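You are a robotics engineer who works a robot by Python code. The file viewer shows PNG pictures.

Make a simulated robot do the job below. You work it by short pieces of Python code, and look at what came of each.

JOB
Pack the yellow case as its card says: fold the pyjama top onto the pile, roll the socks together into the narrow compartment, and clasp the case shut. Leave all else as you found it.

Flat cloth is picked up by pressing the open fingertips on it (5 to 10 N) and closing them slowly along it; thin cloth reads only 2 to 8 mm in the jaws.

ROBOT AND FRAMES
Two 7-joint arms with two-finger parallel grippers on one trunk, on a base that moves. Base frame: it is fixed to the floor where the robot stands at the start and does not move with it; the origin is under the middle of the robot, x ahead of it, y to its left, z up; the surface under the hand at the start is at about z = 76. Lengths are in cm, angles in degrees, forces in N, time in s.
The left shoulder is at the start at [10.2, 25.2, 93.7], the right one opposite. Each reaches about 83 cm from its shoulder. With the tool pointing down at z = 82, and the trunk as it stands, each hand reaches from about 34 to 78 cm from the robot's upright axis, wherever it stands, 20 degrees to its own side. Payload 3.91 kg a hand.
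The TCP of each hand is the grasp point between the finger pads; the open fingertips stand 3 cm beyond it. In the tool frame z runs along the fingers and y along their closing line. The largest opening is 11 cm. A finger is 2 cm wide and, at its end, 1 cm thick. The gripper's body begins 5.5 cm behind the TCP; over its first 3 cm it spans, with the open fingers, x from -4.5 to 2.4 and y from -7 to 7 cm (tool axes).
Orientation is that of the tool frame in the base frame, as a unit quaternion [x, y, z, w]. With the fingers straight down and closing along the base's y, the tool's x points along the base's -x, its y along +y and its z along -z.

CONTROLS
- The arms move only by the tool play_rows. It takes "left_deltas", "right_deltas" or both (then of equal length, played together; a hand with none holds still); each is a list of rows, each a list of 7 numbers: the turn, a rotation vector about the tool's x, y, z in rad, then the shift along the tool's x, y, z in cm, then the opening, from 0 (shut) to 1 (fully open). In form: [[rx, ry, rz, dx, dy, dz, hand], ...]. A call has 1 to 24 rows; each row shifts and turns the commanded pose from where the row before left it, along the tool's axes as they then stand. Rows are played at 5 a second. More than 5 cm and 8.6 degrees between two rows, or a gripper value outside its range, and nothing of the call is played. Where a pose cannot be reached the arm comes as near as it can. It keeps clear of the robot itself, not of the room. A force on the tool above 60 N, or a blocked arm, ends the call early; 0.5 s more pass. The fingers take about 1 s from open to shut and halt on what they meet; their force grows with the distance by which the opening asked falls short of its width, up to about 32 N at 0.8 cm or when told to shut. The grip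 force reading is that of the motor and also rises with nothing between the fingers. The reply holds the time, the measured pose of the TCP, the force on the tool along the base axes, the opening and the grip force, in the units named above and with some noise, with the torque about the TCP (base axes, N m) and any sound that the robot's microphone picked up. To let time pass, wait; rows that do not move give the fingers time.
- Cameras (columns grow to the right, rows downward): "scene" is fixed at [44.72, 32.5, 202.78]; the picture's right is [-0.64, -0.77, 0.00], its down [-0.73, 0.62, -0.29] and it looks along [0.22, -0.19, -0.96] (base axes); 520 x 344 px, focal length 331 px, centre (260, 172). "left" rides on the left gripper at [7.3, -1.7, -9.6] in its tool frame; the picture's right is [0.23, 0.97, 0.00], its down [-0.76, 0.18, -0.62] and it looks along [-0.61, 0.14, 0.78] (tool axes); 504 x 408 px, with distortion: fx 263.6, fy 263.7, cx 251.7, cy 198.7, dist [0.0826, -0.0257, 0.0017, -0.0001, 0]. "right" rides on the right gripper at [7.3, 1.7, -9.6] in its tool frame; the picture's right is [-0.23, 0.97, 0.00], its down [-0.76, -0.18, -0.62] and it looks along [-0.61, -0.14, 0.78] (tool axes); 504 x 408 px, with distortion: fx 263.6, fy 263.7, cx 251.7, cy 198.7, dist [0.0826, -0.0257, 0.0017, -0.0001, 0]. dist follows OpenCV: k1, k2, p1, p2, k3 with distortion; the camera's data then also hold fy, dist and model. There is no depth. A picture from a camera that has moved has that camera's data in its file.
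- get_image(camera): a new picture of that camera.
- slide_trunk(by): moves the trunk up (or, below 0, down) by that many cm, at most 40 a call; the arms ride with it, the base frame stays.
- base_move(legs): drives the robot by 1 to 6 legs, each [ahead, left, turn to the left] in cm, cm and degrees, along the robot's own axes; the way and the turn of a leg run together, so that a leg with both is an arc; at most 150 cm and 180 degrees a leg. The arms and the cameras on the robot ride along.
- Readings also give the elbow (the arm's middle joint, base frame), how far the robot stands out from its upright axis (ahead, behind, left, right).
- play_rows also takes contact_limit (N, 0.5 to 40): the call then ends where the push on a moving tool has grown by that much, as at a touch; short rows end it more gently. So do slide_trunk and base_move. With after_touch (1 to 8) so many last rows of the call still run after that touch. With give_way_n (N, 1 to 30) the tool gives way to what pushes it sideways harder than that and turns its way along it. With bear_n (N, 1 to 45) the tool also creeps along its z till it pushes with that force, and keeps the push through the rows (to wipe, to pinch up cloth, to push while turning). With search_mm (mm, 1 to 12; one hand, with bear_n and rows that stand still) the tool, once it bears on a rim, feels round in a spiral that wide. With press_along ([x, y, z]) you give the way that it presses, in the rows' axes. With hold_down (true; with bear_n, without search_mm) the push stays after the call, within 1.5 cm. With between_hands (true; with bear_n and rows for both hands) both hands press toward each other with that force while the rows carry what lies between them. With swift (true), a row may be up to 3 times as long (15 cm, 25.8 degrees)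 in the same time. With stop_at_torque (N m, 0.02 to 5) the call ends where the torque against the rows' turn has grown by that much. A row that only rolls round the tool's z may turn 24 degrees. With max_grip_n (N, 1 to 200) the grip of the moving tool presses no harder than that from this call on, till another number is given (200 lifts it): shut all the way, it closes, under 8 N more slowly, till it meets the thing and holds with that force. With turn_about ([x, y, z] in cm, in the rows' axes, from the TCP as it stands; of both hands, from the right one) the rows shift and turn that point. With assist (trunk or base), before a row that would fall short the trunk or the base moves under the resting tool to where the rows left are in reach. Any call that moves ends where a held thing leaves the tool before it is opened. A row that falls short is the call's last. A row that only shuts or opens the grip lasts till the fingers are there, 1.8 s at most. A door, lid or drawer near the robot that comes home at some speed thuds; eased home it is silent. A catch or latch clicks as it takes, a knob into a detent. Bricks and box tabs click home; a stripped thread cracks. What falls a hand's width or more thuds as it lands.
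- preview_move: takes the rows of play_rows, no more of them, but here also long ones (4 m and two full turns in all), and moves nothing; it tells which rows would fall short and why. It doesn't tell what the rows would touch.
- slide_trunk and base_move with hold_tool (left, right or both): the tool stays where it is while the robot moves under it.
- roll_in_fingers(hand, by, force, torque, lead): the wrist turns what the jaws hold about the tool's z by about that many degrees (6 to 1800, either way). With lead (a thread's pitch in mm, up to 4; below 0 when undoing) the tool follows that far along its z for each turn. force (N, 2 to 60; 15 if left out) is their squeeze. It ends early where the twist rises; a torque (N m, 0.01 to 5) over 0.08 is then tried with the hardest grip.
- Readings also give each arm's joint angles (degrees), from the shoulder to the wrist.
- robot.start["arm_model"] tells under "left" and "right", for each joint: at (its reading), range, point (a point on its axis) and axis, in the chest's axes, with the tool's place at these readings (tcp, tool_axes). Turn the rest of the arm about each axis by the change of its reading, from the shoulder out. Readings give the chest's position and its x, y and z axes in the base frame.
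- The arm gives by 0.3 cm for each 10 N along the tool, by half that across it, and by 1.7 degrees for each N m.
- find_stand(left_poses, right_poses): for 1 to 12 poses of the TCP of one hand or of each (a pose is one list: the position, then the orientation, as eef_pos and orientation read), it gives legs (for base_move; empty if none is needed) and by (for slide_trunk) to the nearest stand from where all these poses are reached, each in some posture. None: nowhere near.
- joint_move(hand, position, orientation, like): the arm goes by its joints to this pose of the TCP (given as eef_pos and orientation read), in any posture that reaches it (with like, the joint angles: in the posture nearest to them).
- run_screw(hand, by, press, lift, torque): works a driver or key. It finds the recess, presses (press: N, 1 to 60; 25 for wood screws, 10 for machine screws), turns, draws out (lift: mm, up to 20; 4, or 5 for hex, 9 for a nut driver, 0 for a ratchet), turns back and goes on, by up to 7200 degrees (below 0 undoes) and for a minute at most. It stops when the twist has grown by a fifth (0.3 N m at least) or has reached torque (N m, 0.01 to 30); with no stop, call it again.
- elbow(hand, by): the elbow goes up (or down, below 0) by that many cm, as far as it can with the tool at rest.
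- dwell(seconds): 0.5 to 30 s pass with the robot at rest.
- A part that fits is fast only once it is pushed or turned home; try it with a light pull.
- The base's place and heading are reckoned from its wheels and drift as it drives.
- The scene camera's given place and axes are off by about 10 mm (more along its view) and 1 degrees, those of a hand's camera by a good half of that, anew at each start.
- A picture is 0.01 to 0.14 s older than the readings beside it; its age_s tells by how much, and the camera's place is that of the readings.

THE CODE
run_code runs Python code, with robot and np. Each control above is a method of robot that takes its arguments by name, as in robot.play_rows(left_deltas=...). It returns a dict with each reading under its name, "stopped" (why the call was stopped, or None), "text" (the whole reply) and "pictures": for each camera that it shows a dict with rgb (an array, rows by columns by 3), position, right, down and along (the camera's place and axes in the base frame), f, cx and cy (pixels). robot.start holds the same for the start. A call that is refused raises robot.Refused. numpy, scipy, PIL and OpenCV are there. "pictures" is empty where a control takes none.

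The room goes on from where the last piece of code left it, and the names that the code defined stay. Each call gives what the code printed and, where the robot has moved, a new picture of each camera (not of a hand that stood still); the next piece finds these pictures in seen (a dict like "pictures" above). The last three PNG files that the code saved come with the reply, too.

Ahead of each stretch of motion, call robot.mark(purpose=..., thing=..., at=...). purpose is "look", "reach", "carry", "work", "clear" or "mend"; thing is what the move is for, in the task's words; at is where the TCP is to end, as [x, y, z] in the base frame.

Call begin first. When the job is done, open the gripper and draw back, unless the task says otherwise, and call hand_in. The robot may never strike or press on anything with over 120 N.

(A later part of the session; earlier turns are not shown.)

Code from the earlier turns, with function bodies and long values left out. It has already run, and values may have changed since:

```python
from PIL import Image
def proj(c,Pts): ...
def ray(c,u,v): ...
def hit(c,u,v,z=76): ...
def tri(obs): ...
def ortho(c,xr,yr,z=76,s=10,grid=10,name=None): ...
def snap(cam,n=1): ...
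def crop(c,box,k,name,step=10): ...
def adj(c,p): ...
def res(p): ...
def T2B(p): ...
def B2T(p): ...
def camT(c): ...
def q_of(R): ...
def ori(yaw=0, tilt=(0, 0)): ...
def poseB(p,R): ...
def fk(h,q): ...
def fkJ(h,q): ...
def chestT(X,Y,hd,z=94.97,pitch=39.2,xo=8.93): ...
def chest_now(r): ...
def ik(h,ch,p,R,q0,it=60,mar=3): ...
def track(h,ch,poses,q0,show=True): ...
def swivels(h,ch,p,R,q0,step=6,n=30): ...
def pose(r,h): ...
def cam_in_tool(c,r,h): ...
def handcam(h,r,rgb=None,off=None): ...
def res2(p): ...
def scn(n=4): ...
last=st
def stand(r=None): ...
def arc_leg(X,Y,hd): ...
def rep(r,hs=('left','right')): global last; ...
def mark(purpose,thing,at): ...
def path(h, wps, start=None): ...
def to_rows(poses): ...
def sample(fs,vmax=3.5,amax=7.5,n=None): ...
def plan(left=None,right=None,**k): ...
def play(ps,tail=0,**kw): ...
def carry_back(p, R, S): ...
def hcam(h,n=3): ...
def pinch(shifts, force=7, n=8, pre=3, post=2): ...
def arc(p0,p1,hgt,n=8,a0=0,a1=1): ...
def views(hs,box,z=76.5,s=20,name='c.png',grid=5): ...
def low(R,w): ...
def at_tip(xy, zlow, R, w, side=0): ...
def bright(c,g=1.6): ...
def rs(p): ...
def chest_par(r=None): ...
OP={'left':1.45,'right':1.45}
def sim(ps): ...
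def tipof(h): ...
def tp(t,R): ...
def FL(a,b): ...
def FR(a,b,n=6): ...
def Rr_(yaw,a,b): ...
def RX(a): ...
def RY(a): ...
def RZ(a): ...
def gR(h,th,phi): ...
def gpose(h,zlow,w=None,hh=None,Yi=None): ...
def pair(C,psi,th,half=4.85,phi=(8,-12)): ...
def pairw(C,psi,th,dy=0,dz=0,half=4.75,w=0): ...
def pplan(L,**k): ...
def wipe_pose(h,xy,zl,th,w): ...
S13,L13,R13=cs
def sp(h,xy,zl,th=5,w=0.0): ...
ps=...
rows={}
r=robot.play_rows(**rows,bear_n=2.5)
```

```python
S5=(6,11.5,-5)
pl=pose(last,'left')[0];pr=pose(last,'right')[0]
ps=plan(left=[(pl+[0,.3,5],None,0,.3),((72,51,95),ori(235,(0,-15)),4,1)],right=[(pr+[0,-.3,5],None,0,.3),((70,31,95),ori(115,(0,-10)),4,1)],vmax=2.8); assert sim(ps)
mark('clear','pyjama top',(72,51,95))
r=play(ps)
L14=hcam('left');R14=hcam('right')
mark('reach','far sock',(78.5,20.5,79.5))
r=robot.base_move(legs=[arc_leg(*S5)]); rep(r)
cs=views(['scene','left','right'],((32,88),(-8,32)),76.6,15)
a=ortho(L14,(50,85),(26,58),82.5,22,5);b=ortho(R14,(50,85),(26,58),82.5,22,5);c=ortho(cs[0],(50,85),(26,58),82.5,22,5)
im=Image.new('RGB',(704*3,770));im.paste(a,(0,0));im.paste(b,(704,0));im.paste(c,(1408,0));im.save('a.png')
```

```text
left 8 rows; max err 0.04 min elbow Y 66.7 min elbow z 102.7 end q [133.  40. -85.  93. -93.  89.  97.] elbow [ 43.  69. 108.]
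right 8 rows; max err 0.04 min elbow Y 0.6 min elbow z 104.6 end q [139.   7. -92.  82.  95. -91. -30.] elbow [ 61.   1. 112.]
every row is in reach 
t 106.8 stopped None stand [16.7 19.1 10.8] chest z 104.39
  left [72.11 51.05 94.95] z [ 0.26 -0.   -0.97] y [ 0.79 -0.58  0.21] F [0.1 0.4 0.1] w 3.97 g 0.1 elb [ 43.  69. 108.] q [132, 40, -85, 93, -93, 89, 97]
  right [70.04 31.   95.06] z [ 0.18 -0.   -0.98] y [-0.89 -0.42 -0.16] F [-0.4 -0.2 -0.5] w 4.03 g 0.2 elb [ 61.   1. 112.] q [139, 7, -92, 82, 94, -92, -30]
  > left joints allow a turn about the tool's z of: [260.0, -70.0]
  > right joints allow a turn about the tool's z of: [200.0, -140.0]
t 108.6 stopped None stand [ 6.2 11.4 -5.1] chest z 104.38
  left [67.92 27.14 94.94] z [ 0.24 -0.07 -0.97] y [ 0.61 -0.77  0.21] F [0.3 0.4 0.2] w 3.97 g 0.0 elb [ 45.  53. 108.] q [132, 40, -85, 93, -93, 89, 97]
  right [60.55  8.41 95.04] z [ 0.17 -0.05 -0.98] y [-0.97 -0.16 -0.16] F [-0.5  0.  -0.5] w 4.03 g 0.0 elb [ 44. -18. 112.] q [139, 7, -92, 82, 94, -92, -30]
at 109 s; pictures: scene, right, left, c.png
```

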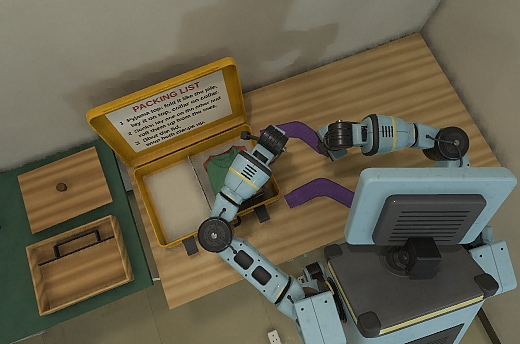

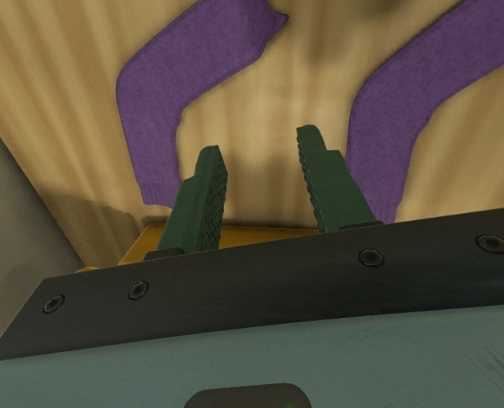

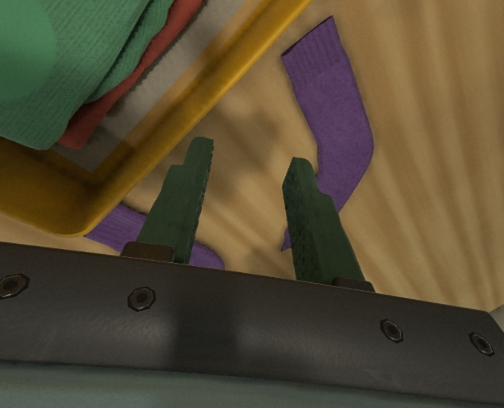

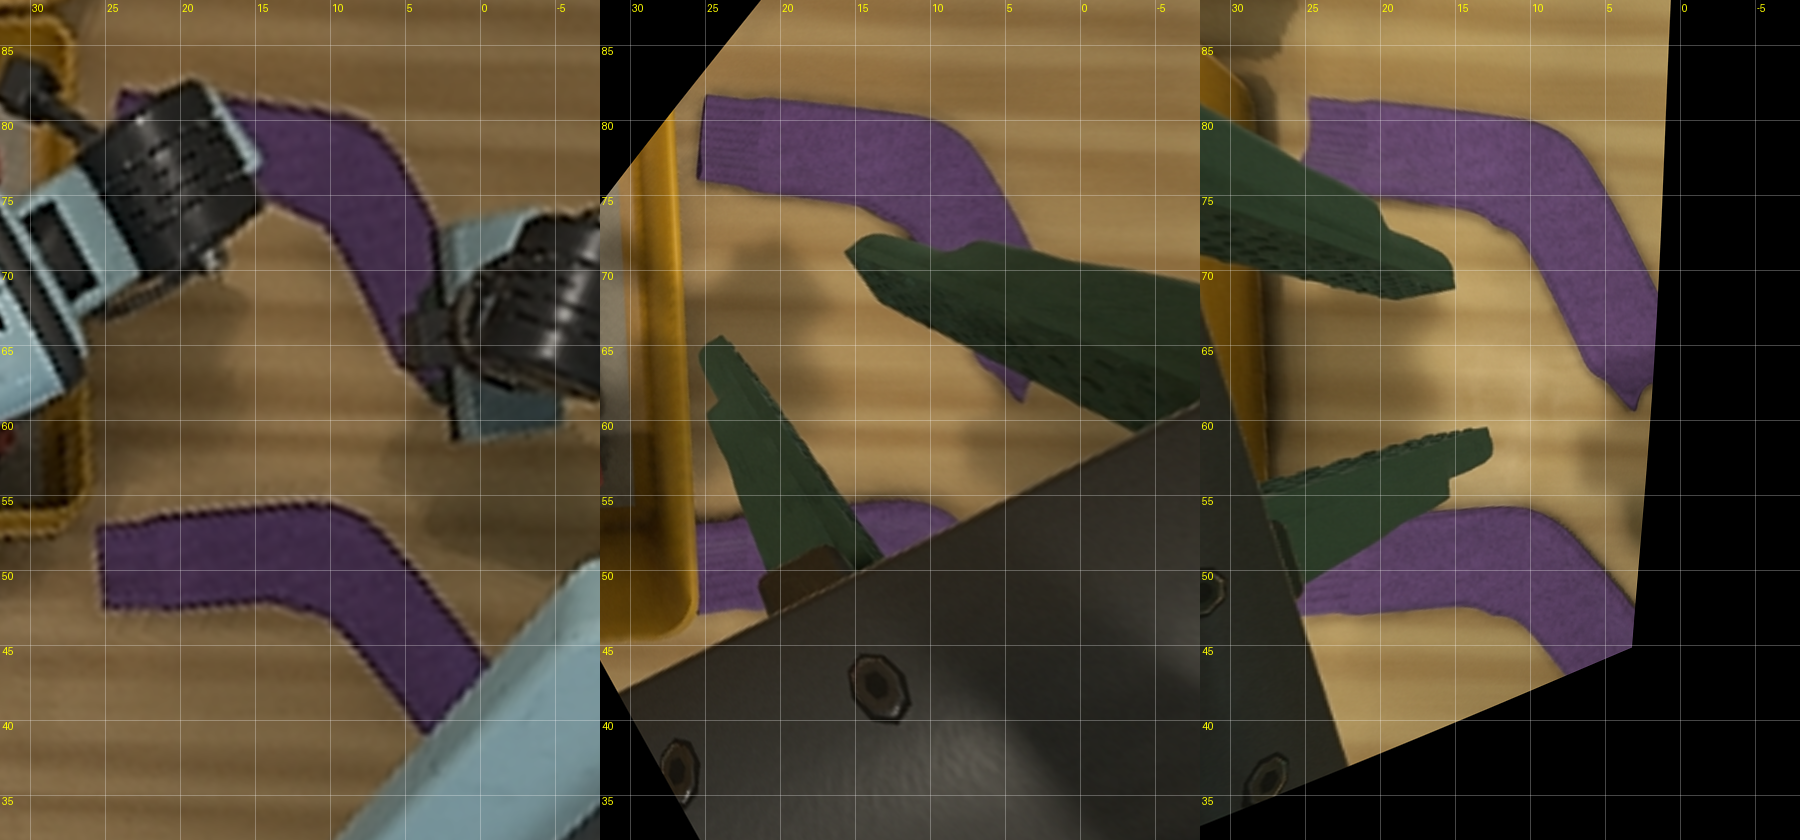

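View /workdir/runs/start0/a.png

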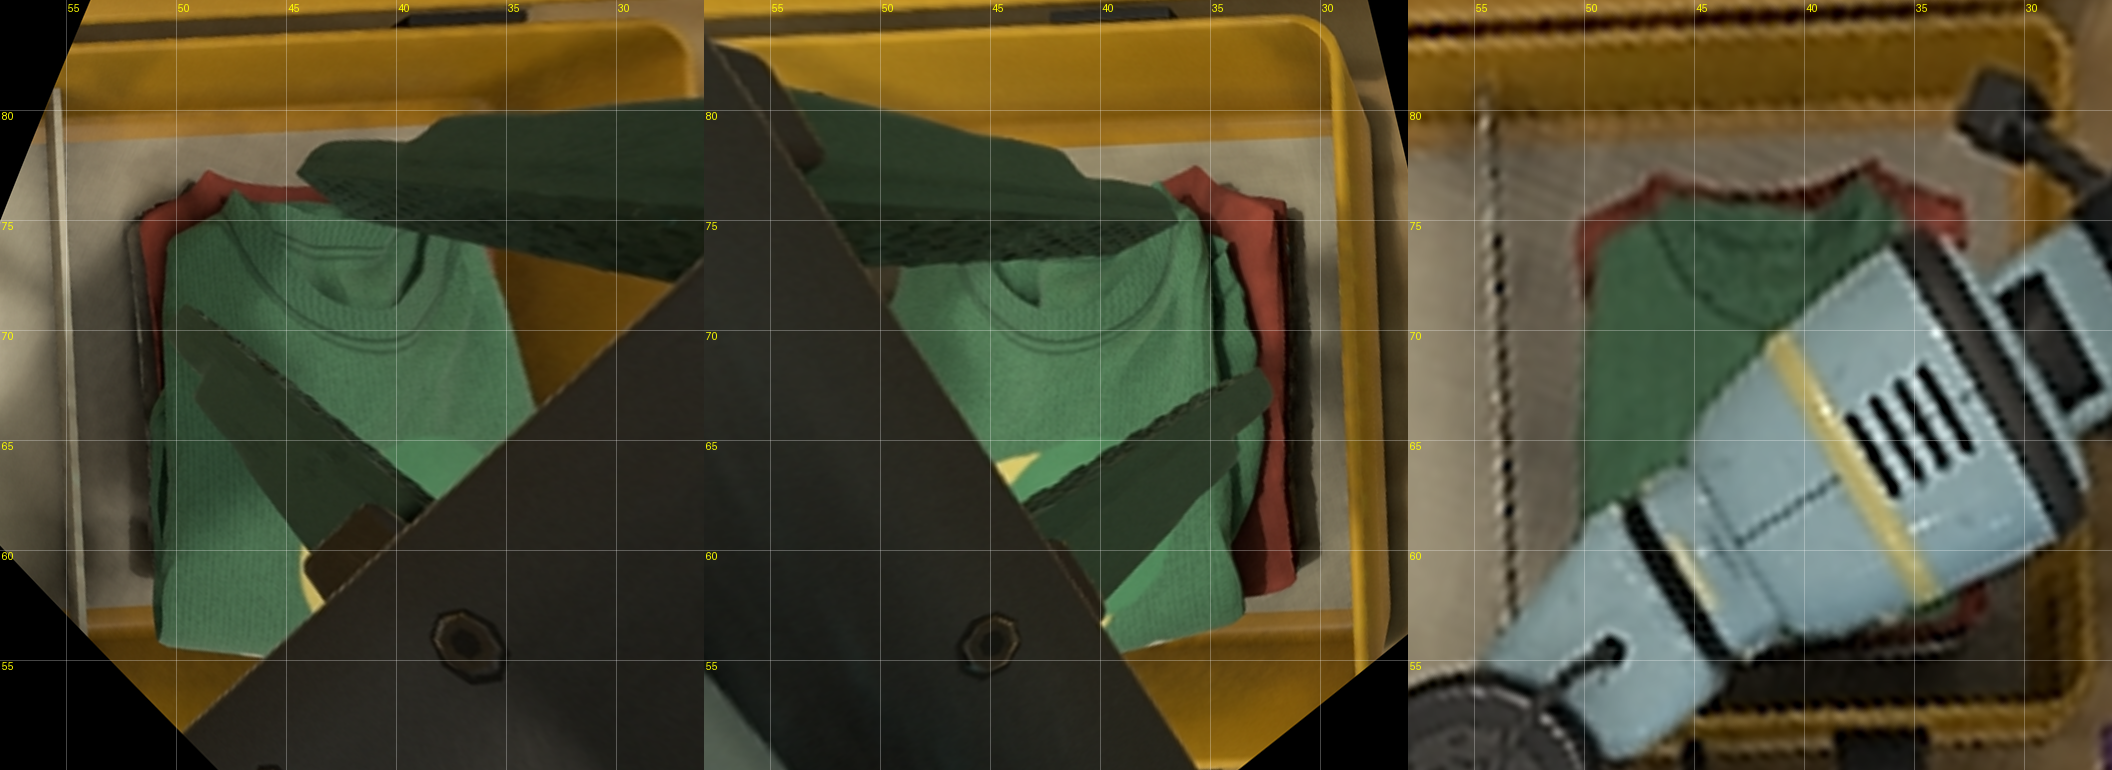

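```python
def U(a): return np.array([np.cos(np.radians(a)),np.sin(np.radians(a)),0])
def sR(a,lean=0,side=0,flip=False):
    # closing along heading a (tool y = U(a), or -U(a) if flip); lean>0: fingers point toward -U(a); side>0: fingers point toward U(a-90)
    return RZ(a-90)*RX(-lean)*RY(-side)*ori(180 if flip else 0)
RlB=sR(84,0,11,True);RrB=sR(27,0,-5,True)
print(RlB.apply([0,0,1]),RrB.apply([0,0,1]),RrB.apply([1,0,0]))
cl=np.array([78.25,19.8]);cr=np.array([65.5,3.8])
pl=at_tip(cl,77.1,RlB,3.8);pr=at_tip(cr,77.1,RrB,3.8)
ps=plan(left=[(pl+[-1,0,9],sR(92,0,11,True),3.8,.7),(pl+[0,0,3.5],RlB,3.8,1)],right=[(pr+[-1,0,9],RrB,3.8,.7),(pr+[0,0,3.5],RrB,3.8,1)],vmax=2.8); assert sim(ps)
sim(plan(left=[(pl+[-1,0,9],sR(92,0,11,True),3.8,.7),(pl+[0,0,-1],RlB,3.8,1)],right=[(pr+[-1,0,9],RrB,3.8,.7),(pr+[0,0,-1],RrB,3.8,1)],vmax=2.8))
mark('reach','far sock',pl)
r=play(ps)
cs=views(['left','right'],((56,88),(-4,32)),76.6,22)
```

```text
[ 0.18976372 -0.01994497 -0.98162718] [-0.03956788  0.07765634 -0.9961947 ] [ 0.45226293 -0.88761598 -0.08715574]
left 8 rows; max err 0.00 min elbow Y 39.2 min elbow z 102.9 end q [123.  16. -91.  54. -97.  80.  38.] elbow [ 50.  39. 103.]
right 8 rows; max err 0.05 min elbow Y -21.1 min elbow z 103.6 end q [125.  10. -93.  67.  96. -86. -66.] elbow [ 45. -20. 104.]
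every row is in reach 
left 9 rows; max err 0.00 min elbow Y 38.9 min elbow z 100.6 end q [120.  15. -92.  53. -98.  76.  38.] elbow [ 50.  39. 101.]
right 9 rows; max err 0.00 min elbow Y -21.1 min elbow z 101.3 end q [121.   9. -95.  66.  94. -82. -66.] elbow [ 45. -20. 101.]
every row is in reach 
t 110.6 stopped None stand [ 6.1 11.4 -5.1] chest z 104.47
  left [77.67 19.8  83.69] z [ 0.19 -0.02 -0.98] y [-0.1  -0.99 -0.  ] F [0.5 0.5 0.1] w 3.68 g 0.0 elb [ 50.  39. 103.] q [123, 16, -90, 54, -98, 80, 38]
  right [65.5   3.54 83.63] z [-0.05  0.08 -1.  ] y [-0.89 -0.46  0.01] F [-0.5 -0.1 -0.4] w 3.74 g 0.1 elb [ 45. -20. 103.] q [124, 10, -92, 66, 96, -86, -66]
  > left joints allow a turn about the tool's z of: [210.0, -130.0]
  > right joints allow a turn about the tool's z of: [240.0, -100.0]
at 111 s; pictures: scene, right, left, c.png
```

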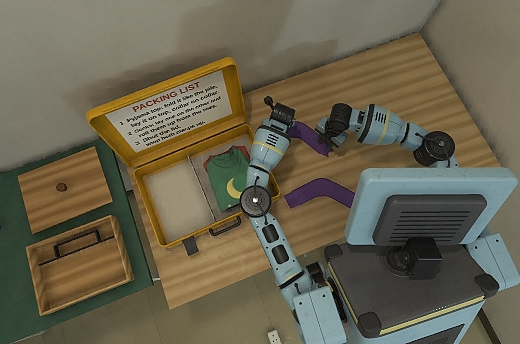

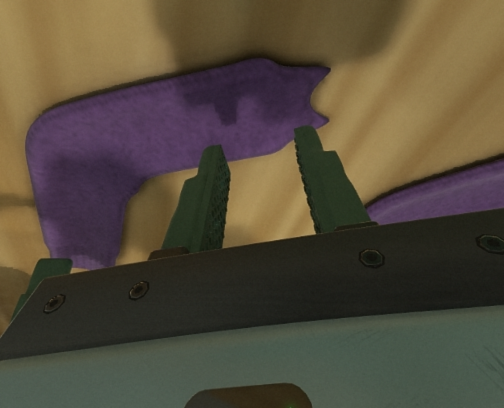

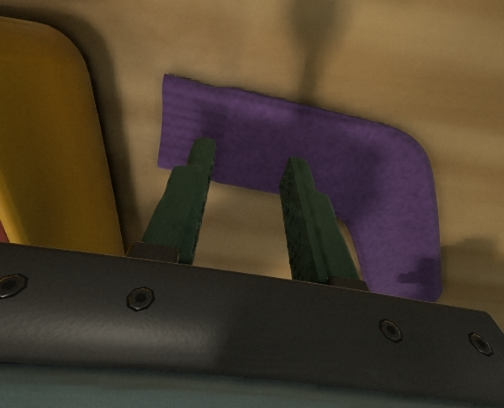

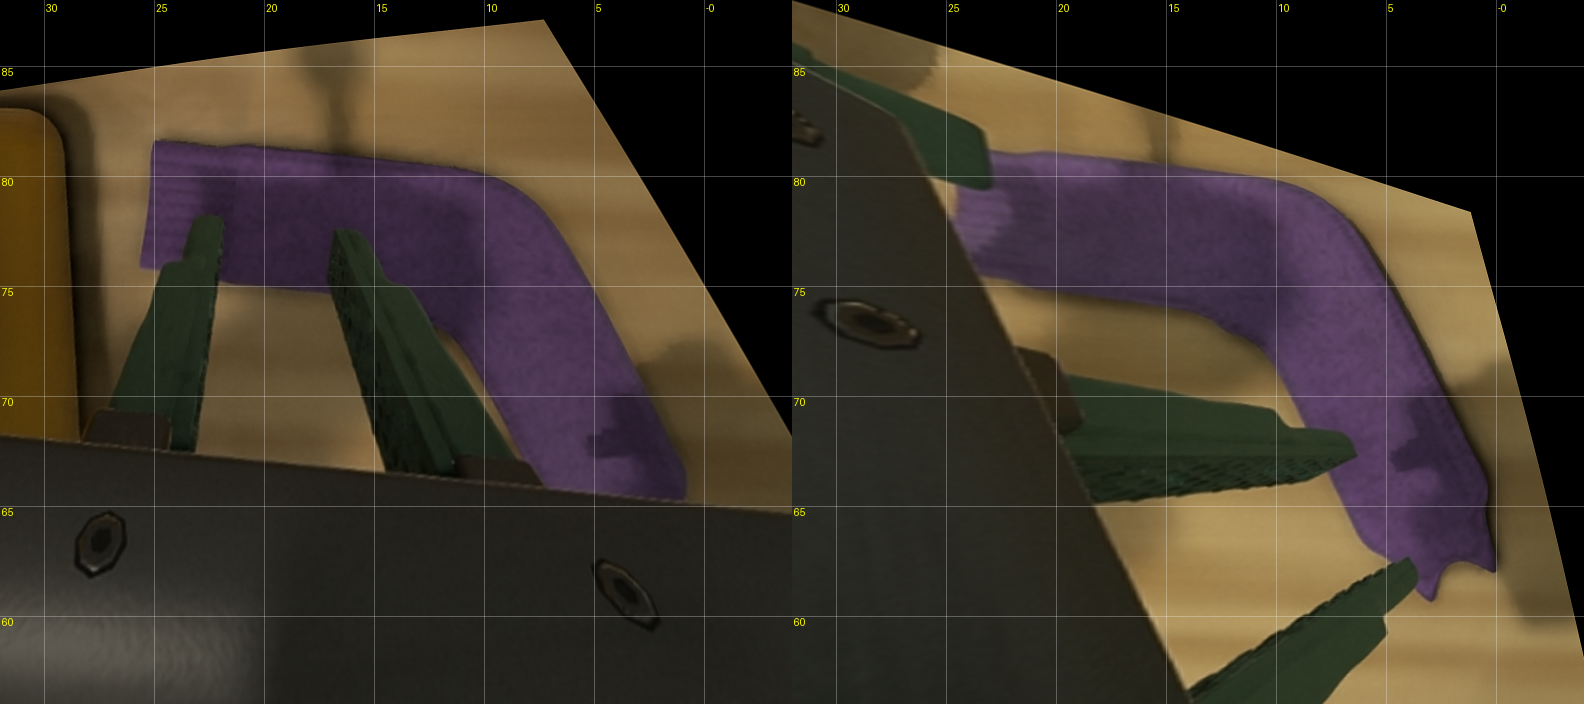

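```python
cl=np.array([78.15,19.8]);cr=np.array([65.5,3.4])
pl=at_tip(cl,77.0,RlB,3.8);pr=at_tip(cr,77.0,RrB,3.8)
ps=plan(left=[(pl,RlB,3.8)],right=[(pr,RrB,3.8)],vmax=1.5); assert sim(ps)
r=play(ps)
r=pinch({'left':-1.5*U(84),'right':1.5*U(27)},n=8,pre=4)
```

```text
left 3 rows; max err 0.01 min elbow Y 39.0 min elbow z 101.0 end q [120.  16. -91.  54. -99.  77.  38.] elbow [ 50.  39. 101.]
right 3 rows; max err 0.01 min elbow Y -20.2 min elbow z 101.6 end q [121.  10. -94.  66.  94. -83. -66.] elbow [ 45. -20. 102.]
every row is in reach 
t 111.6 stopped None stand [ 6.1 11.4 -5.1] chest z 104.47
  left [77.51 19.87 80.16] z [ 0.19 -0.02 -0.98] y [-0.11 -0.99 -0.  ] F [-0.1  0.4  0.3] w 3.68 g 0.1 elb [ 50.  39. 101.] q [120, 16, -91, 54, -99, 77, 38]
  right [65.63  3.17 80.17] z [-0.04  0.08 -1.  ] y [-0.89 -0.45 -0.  ] F [-0.8  0.2 -0.4] w 3.74 g 0.2 elb [ 45. -20. 101.] q [121, 10, -93, 66, 93, -84, -66]
  > left joints allow a turn about the tool's z of: [210.0, -130.0]
  > right joints allow a turn about the tool's z of: [240.0, -100.0]
t 114.5 stopped None stand [ 6.1 11.4 -5.1] chest z 104.48
  left [77.53 18.41 79.57] z [ 0.19 -0.02 -0.98] y [-0.1  -0.99 -0.  ] F [-0.3  2.   6.5] w 0.45 g 4.6 elb [ 50.  37. 101.] q [119, 13, -91, 51, -99, 77, 38]
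  right [66.87  3.96 79.46] z [-0.03  0.07 -1.  ] y [-0.89 -0.45 -0.  ] F [-1.9 -0.9  8.1] w 0.35 g 7.8 elb [ 45. -18. 101.] q [120, 7, -93, 60, 92, -84, -69]
  > left joints allow a turn about the tool's z of: [210.0, -130.0]
  > right joints allow a turn about the tool's z of: [240.0, -100.0]
at 115 s; pictures: scene, right, left
```

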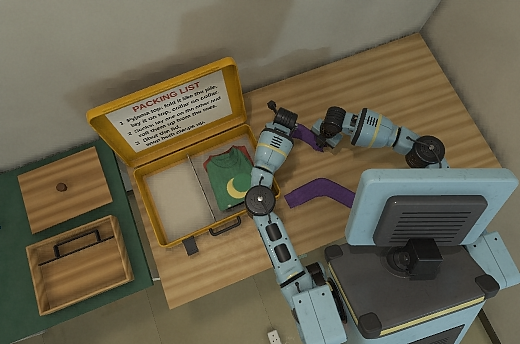

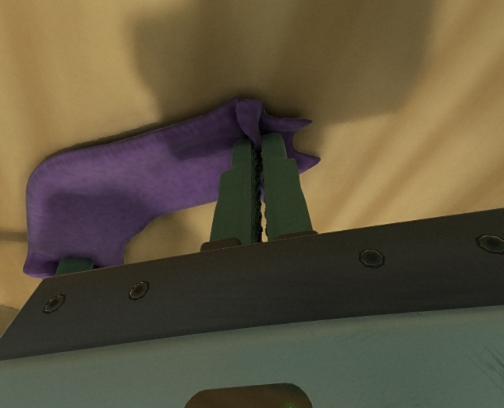

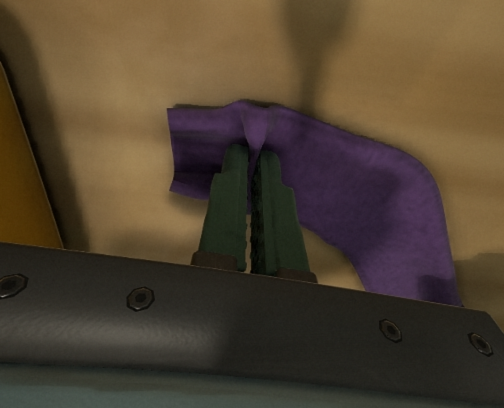

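```python
tL=tipof('left');tR=tipof('right');RL=pose(last,'left')[1];RR=pose(last,'right')[1];print(tL,tR)
def sockw(s,dz,dst=(50.65,19.0),rot=11,w=0):
    Q=RZ(rot*s); a=tL+s*(np.r_[dst,tL[2]]-tL)+[0,0,dz]; b=a+Q.apply(tR-tL)
    return {'left':(tp(a,Q*RL),Q*RL,w),'right':(tp(b,Q*RR),Q*RR,w)}
L=[sockw(.05,4),sockw(.3,7.5),sockw(.75,7.5),sockw(1,6)]
ps=pplan(L,vmax=2.6); assert sim(ps)
mark('carry','far sock',(50.65,19,80))
r=play(ps)
cs=views(['scene','left','right'],((32,62),(-8,32)),76.6,15)
```

```text
[78.11476446 18.35692959 76.62727293] [66.77264368  4.1868814  76.4700922 ]
left 13 rows; max err 0.00 min elbow Y 37.5 min elbow z 100.7 end q [126.  34. -91. 125. -99.  92. 101.] elbow [ 47.  49. 104.]
right 13 rows; max err 0.05 min elbow Y -29.4 min elbow z 100.9 end q [126.  27. -90. 124.  95. -86. -35.] elbow [ 42. -29. 104.]
every row is in reach 
t 117.9 stopped None stand [ 6.1 11.4 -5.1] chest z 104.33
  left [50.12 19.04 85.27] z [ 0.19  0.02 -0.98] y [ 0.09 -1.   -0.  ] F [0.2 0.5 0. ] w 0.29 g 31.9 elb [ 47.  50. 104.] q [125, 35, -90, 126, -100, 92, 101]
  right [42.44  2.67 85.13] z [-0.05  0.07 -1.  ] y [-0.79 -0.61 -0.  ] F [-0.3  0.5 -0.3] w 0.35 g 8.4 elb [ 42. -30. 104.] q [125, 27, -90, 124, 94, -86, -35]
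  > left joints allow a turn about the tool's z of: [270.0, -70.0]
  > right joints allow a turn about the tool's z of: [210.0, -130.0]
at 118 s; pictures: scene, right, left, c.png
```

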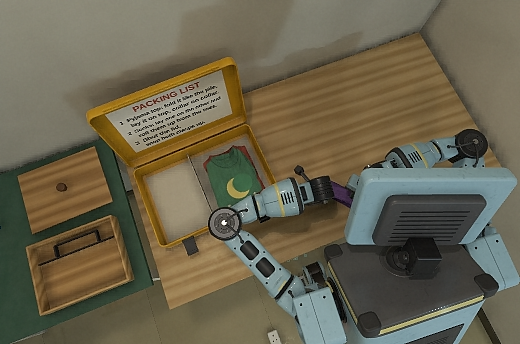

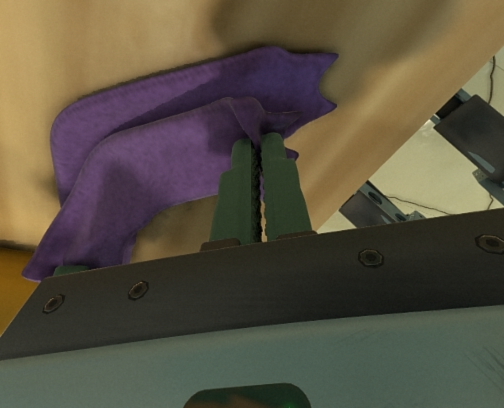

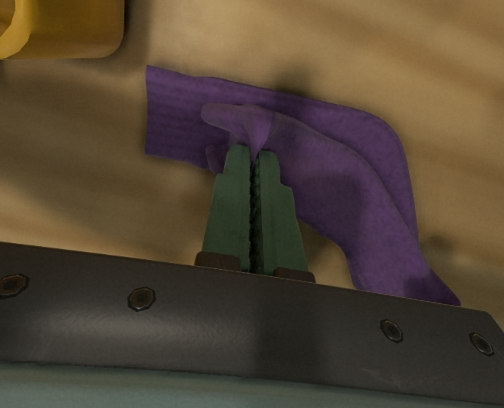

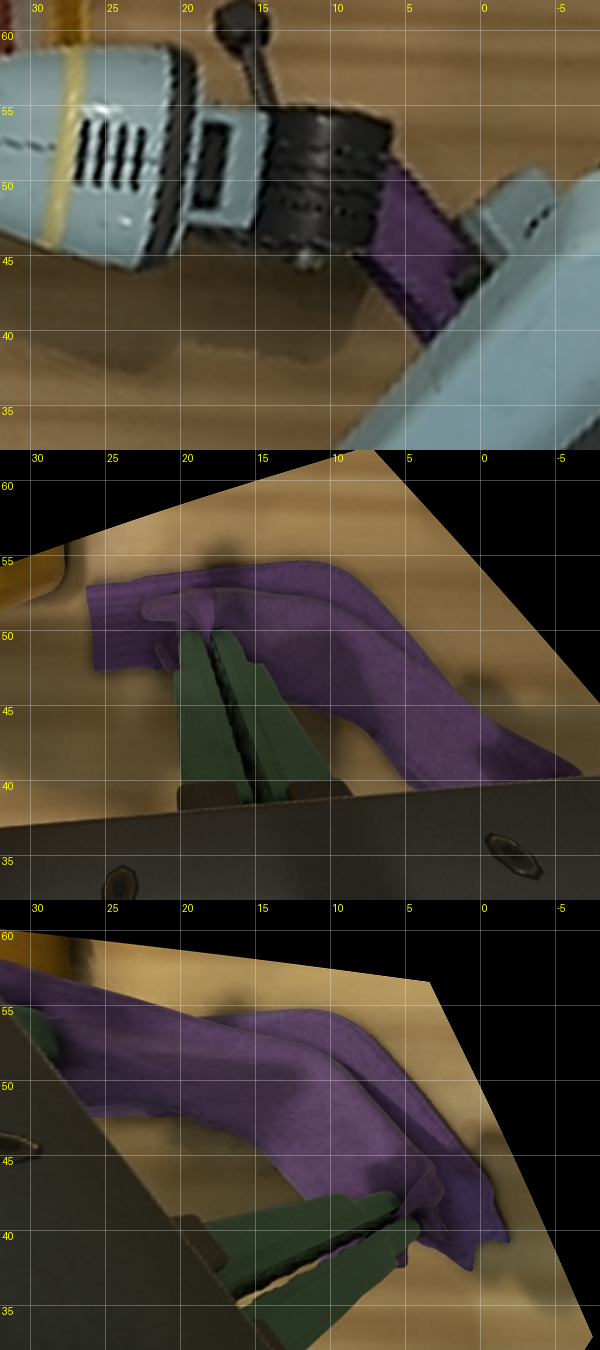

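```python
def sock2(dz,inl,inr,w,lean=0):
    o=sockw(1,dz,(50.7,19.1),13,w); out={}
    for h,u,i in(('left',-U(95),inl),('right',U(40),inr)):
        p,R,_=o[h]; t=p+R.apply([0,0,3])+u*i; out[h]=(tp(t,R),R,w)
    return out
L=[sock2(3.4,-.2,-.1,0),sock2(1.8,.9,.3,0),sock2(.5,1.5,.9,0)]
ps=pplan(L,vmax=1.2); assert sim(ps)
r=play(ps)
L=[sock2(.45,-.5,-.6,2),sock2(.45,-1.8,-2.0,3.8)]
ps=pplan(L,vmax=.9); assert sim(ps)
r=play(ps)
```

```text
left 5 rows; max err 0.02 min elbow Y 47.8 min elbow z 100.9 end q [ 120.   31.  -94.  123. -107.   90.  105.] elbow [ 48.  48. 101.]
right 5 rows; max err 0.02 min elbow Y -29.6 min elbow z 100.9 end q [120.  26. -94. 121.  87. -83. -39.] elbow [ 42. -29. 101.]
every row is in reach 
t 119.8 stopped None stand [ 6.1 11.4 -5.1] chest z 104.37
  left [50.26 17.49 80.  ] z [ 0.19  0.03 -0.98] y [ 0.12 -0.99 -0.  ] F [-0.3  0.6  0.3] w 0.29 g 32.1 elb [ 48.  48. 101.] q [120, 31, -95, 123, -107, 89, 105]
  right [43.63  3.12 80.03] z [-0.05  0.06 -1.  ] y [-0.76 -0.65 -0.  ] F [-0.8  0.1  0.2] w 0.35 g 8.4 elb [ 42. -29. 101.] q [121, 26, -95, 121, 87, -83, -40]
  > left joints allow a turn about the tool's z of: [280.0, -70.0]
  > right joints allow a turn about the tool's z of: [210.0, -130.0]
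left 4 rows; max err 0.05 min elbow Y 47.8 min elbow z 101.1 end q [ 121.   37.  -95.  127. -108.   88.  103.] elbow [ 46.  51. 101.]
right 4 rows; max err 0.04 min elbow Y -30.7 min elbow z 101.1 end q [120.  29. -95. 127.  86. -83. -37.] elbow [ 41. -31. 101.]
every row is in reach 
t 121.0 stopped None stand [ 6.1 11.4 -5.1] chest z 104.37
  left [49.94 20.77 80.05] z [ 0.2   0.03 -0.98] y [ 0.12 -0.99 -0.  ] F [0.1 0.  0.4] w 3.81 g 0.0 elb [ 46.  51. 101.] q [120, 37, -95, 127, -108, 89, 103]
  right [41.48  1.29 79.88] z [-0.04  0.06 -1.  ] y [-0.77 -0.64 -0.01] F [-0.3  0.7  1.5] w 3.74 g 0.1 elb [ 41. -31. 101.] q [120, 29, -95, 127, 86, -83, -37]
  > left joints allow a turn about the tool's z of: [280.0, -70.0]
  > right joints allow a turn about the tool's z of: [210.0, -130.0]
at 121 s; pictures: scene, right, left
```

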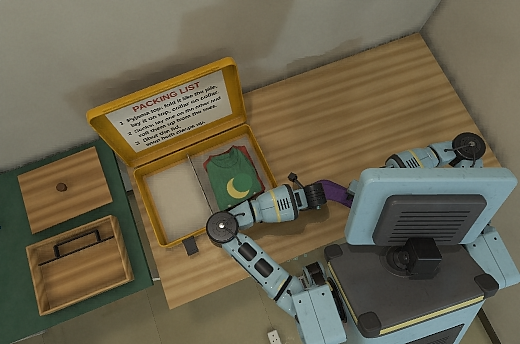

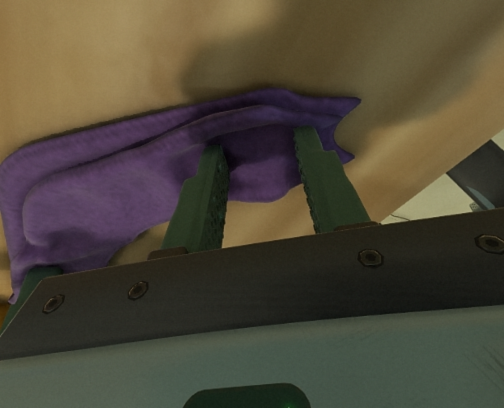

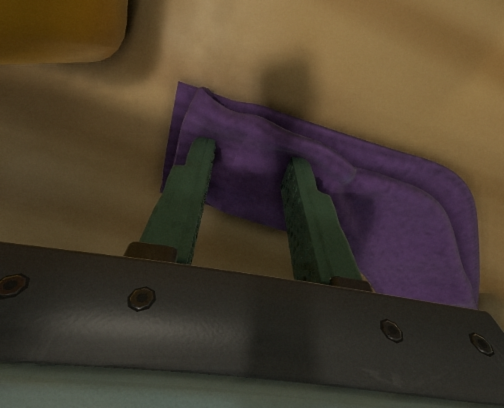

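```python
pl,Rl=pose(last,'left');pr,Rr=pose(last,'right')
Rt=sR(40,-8,0,True)
ps=plan(left=[(pl+[0,-.3,4.5],Rl,3.8,.25),((45,12,88),sR(65,0,5,True),3.6,.65),((40.5,1.5,85.5),Rt,3.4,1)],right=[(pr+[0,-.3,5],Rr,3.8,.2),((52,-12,90),ori(125,(8,5)),8,.6),((61,-19,90),ori(128,(10,8)),11,1)],vmax=2.8); assert sim(ps)
mark('reach','socks',(40,1,79.5))
r=play(ps)
cs=views(['scene','left','right'],((32,62),(-8,32)),76.8,18)
```

```text
left 14 rows; max err 0.05 min elbow Y 28.8 min elbow z 101.1 end q [128.  -2. -91. 109. -90.  95.  65.] elbow [ 49.  29. 105.]
right 14 rows; max err 0.00 min elbow Y -38.8 min elbow z 101.1 end q [127.  42. -85.  81. 104. -98. -92.] elbow [ 37. -37. 105.]
every row is in reach 
t 124.3 stopped None stand [ 6.1 11.4 -5.1] chest z 104.59
  left [40.59  1.49 85.54] z [ 0.11  0.09 -0.99] y [-0.76 -0.64 -0.14] F [0.2 0.7 0. ] w 3.52 g 0.1 elb [ 49.  29. 106.] q [127, -2, -91, 108, -90, 95, 66]
  right [ 61.06 -19.08  89.83] z [-0.14  0.18 -0.97] y [-0.79 -0.61  0.  ] F [-0.5  0.6 -0.1] w 11.01 g 0.1 elb [ 37. -37. 104.] q [126, 42, -84, 81, 103, -98, -92]
  > left joints allow a turn about the tool's z of: [230.0, -100.0]
  > right joints allow a turn about the tool's z of: [270.0, -80.0]
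at 124 s; pictures: scene, right, left, c.png
```

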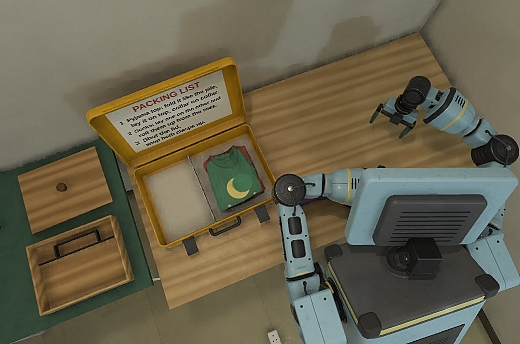

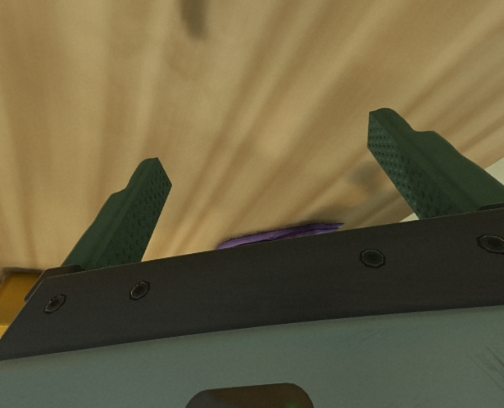

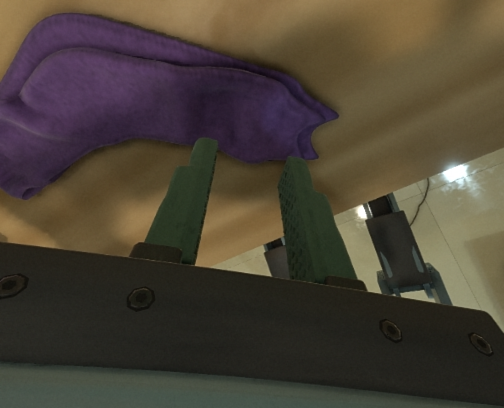

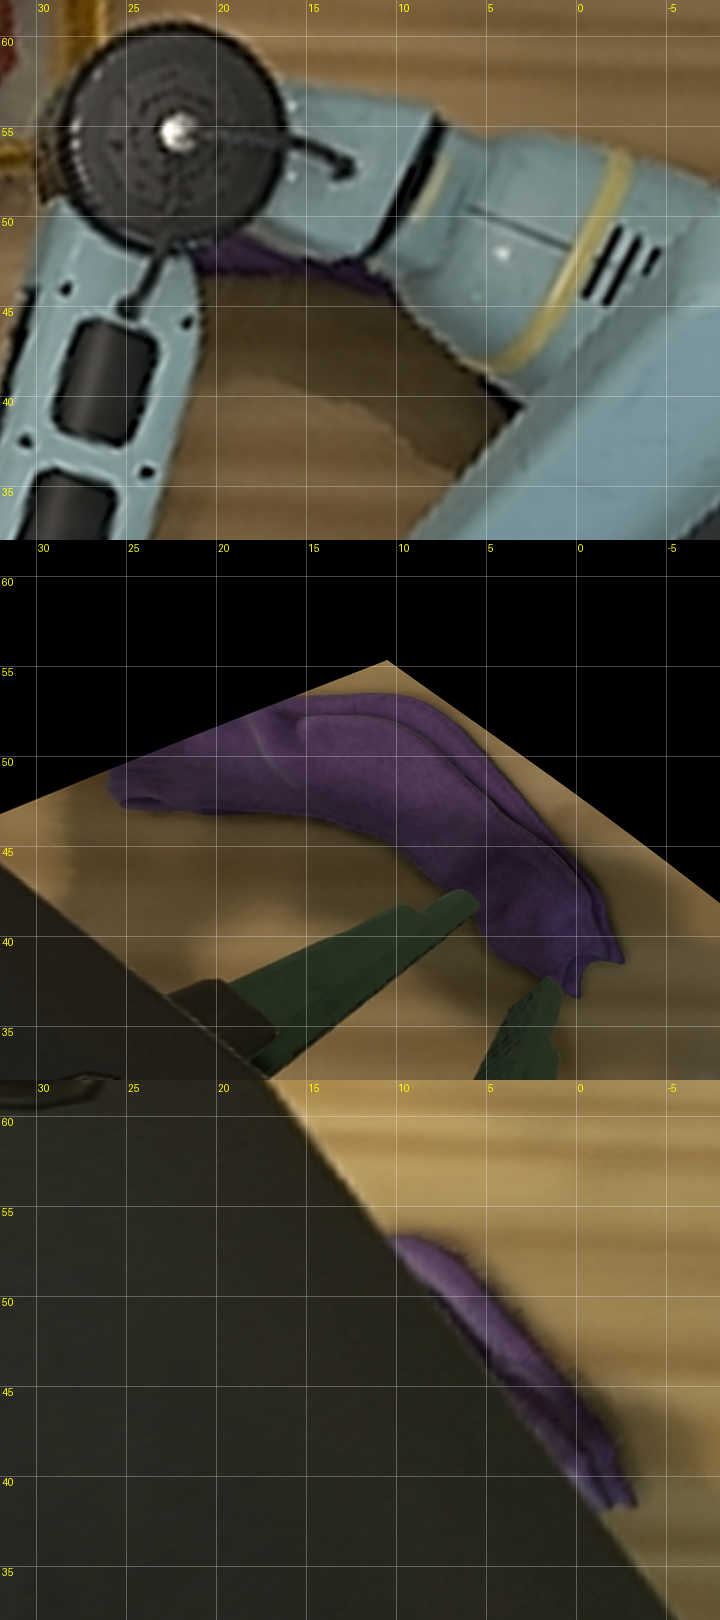

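```python
O1=np.array([38.3,-.4,0]);A1=39
def S(s,O=None,a=None,t=0): 
    O=O1 if O is None else O; a=A1 if a is None else a; return (O+s*U(a)+t*U(a-90))[:2]
FR_=-1  # left hand, flipped: the front finger is on tool -y
def rpose(s,zl,lean,w,side=FR_,O=None,a=None,t=0,sd=0):
    R=sR(A1 if a is None else a,lean,sd,True); return at_tip(S(s,O,a,t),zl,R,w,side),R,w
Rw=RZ(128)*RY(24)*ori(0)
print(Rw.apply([0,0,1]))
a=rpose(3.0,76.6,-8,3.4)
ps=plan(left=[(a[0]+[0,0,2],a[1],3.4,.7),(*a,1)],right=[((59,-16,87),Rw,11)],vmax=1.8); assert sim(ps)
r=play(ps)
def close_path(s0,s1,zl,w0,h0,h1,n=7,maxlean=16,**k):
    seq=[]
    for i in range(n+1):
        f_=i/n; w=w0*(1-f_); we=max(w,.8); hh=h0+(h1-h0)*f_
        th=min(maxlean,np.degrees(np.arcsin(min(1,hh/(we+.8))))); p,R,_=rpose(s0+(s1-s0)*f_,zl,-th,we,**k); seq.append((p,R,w))
    return seq
r=robot.play_rows(left_deltas=[[0]*6+[3.4/11]]*3,bear_n=6); rep(r,['left'])
p,R=pose(last,'left'); zl=p[2]+low(R,3.4); print(zl,B2T(last['left_ft_torque']))
r=play({'left':close_path(3.0,2.9,zl,3.4,.58,.4,maxlean=12)},tail=2,bear_n=6)
def both(name='c.png',g=1.6):
    a=crop(bright(hcam('left'),g),(40,0,440,260),3,None,0);b=crop(bright(hcam('right'),g),(140,60,400,230),5,None,0).resize((1200,785))
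    im=Image.new('RGB',(1200,1565));im.paste(a,(0,0));im.paste(b,(0,780));im.save(name)
both()
```

```text
[ 0.25041208 -0.32051285 -0.91354546]
left 5 rows; max err 0.04 min elbow Y 26.9 min elbow z 102.4 end q [123.  -5. -97. 107. -96.  91.  67.] elbow [ 49.  27. 102.]
right 5 rows; max err 0.04 min elbow Y -37.1 min elbow z 104.6 end q [130.  40. -96. 108.  72. -97. -66.] elbow [ 37. -36. 106.]
every row is in reach 
t 126.0 stopped None stand [ 6.1 11.4 -5.1] chest z 104.39
  left [38.96  0.11 79.92] z [ 0.11  0.09 -0.99] y [-0.77 -0.62 -0.14] F [0.1 0.6 0.4] w 3.52 g 0.0 elb [ 49.  27. 102.] q [123, -5, -97, 107, -96, 91, 67]
  right [ 58.97 -15.96  87.07] z [ 0.25 -0.32 -0.91] y [-0.79 -0.62 -0.  ] F [ 0.2 -0.2 -0.4] w 11.01 g 0.1 elb [ 38. -36. 106.] q [130, 40, -96, 108, 72, -97, -66]
  > left joints allow a turn about the tool's z of: [240.0, -110.0]
  > right joints allow a turn about the tool's z of: [240.0, -110.0]
t 127.1 stopped None stand [ 6.1 11.4 -5.1] chest z 104.39
  left [38.99  0.15 79.51] z [ 0.11  0.08 -0.99] y [-0.77 -0.62 -0.14] F [0.2 1.2 5.6] w 3.49 g 0.0 elb [ 49.  27. 102.] q [122, -5, -97, 107, -97, 91, 67]
  > left joints allow a turn about the tool's z of: [240.0, -110.0]
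76.19610584168248 [-0.09631477  0.10594086 -0.01      ]
t 133.8 stopped None stand [ 6.1 11.4 -5.1] chest z 104.39
  left [39.74  0.73 79.4 ] z [ 0.16  0.13 -0.98] y [-0.76 -0.62 -0.21] F [-1.5  0.4  5.8] w 0.35 g 4.1 elb [ 49.  26. 103.] q [124, -6, -99, 107, -98, 93, 68]
  > left joints allow a turn about the tool's z of: [240.0, -110.0]
at 134 s; pictures: scene, right, left, c.png
```

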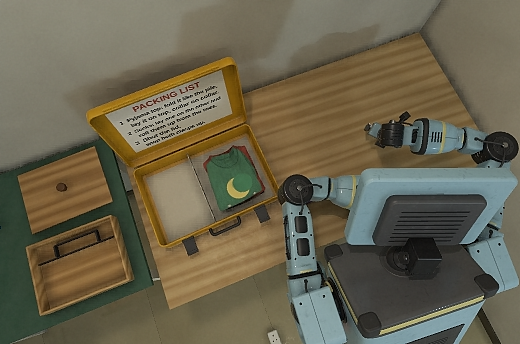

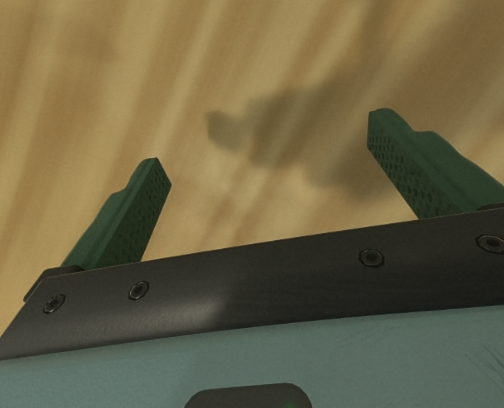

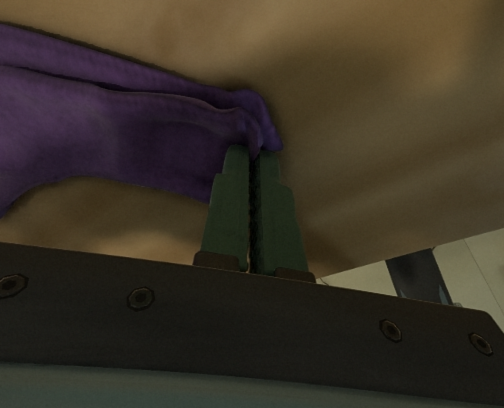

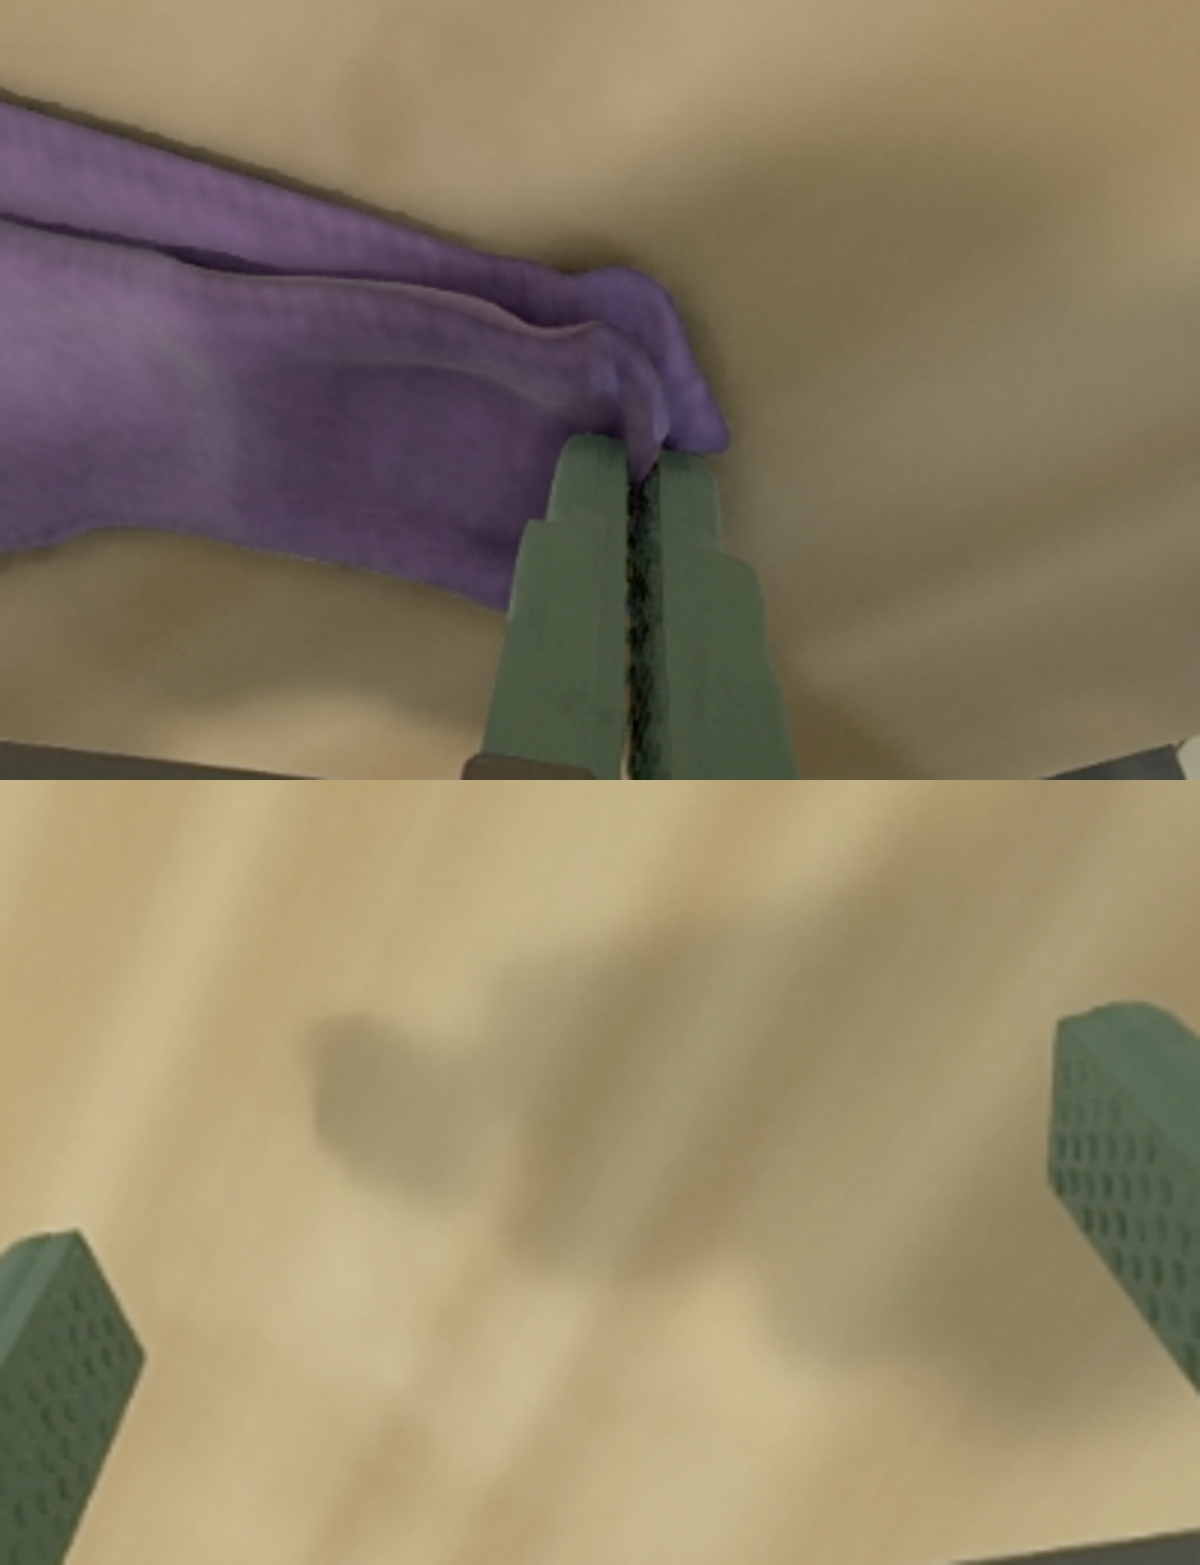

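```python
Rw=RZ(128)*RY(-22)*ori(0)
a=rpose(3.3,78.6,5,0.35)
ps=plan(left=[(a[0],a[1],0)],right=[((56,-13,85),Rw,11)],vmax=1.8); assert sim(ps)
mark('work','socks',rpose(6.6,77.8,45,.5)[0])
r=play(ps); both()
```

```text
left 7 rows; max err 0.02 min elbow Y 26.4 min elbow z 100.9 end q [120.   5. -91. 109. -92.  86.  58.] elbow [ 50.  33. 101.]
right 7 rows; max err 0.00 min elbow Y -37.5 min elbow z 101.5 end q [119.  44. -85.  92. 109. -90. -84.] elbow [ 36. -37. 102.]
every row is in reach 
t 135.7 stopped None stand [ 6.1 11.4 -5.1] chest z 104.54
  left [41.    1.83 81.46] z [-0.06 -0.05 -1.  ] y [-0.78 -0.63  0.08] F [-0.1  0.5  0.2] w 0.22 g 32.4 elb [ 50.  33. 101.] q [120, 5, -92, 109, -92, 86, 58]
  right [ 56.01 -13.01  85.02] z [-0.23  0.29 -0.93] y [-0.79 -0.62  0.  ] F [-0.9  0.  -0.7] w 11.01 g 0.0 elb [ 36. -37. 102.] q [119, 44, -84, 92, 108, -90, -84]
  > left joints allow a turn about the tool's z of: [230.0, -110.0]
  > right joints allow a turn about the tool's z of: [280.0, -90.0]
at 136 s; pictures: scene, right, left, c.png
```

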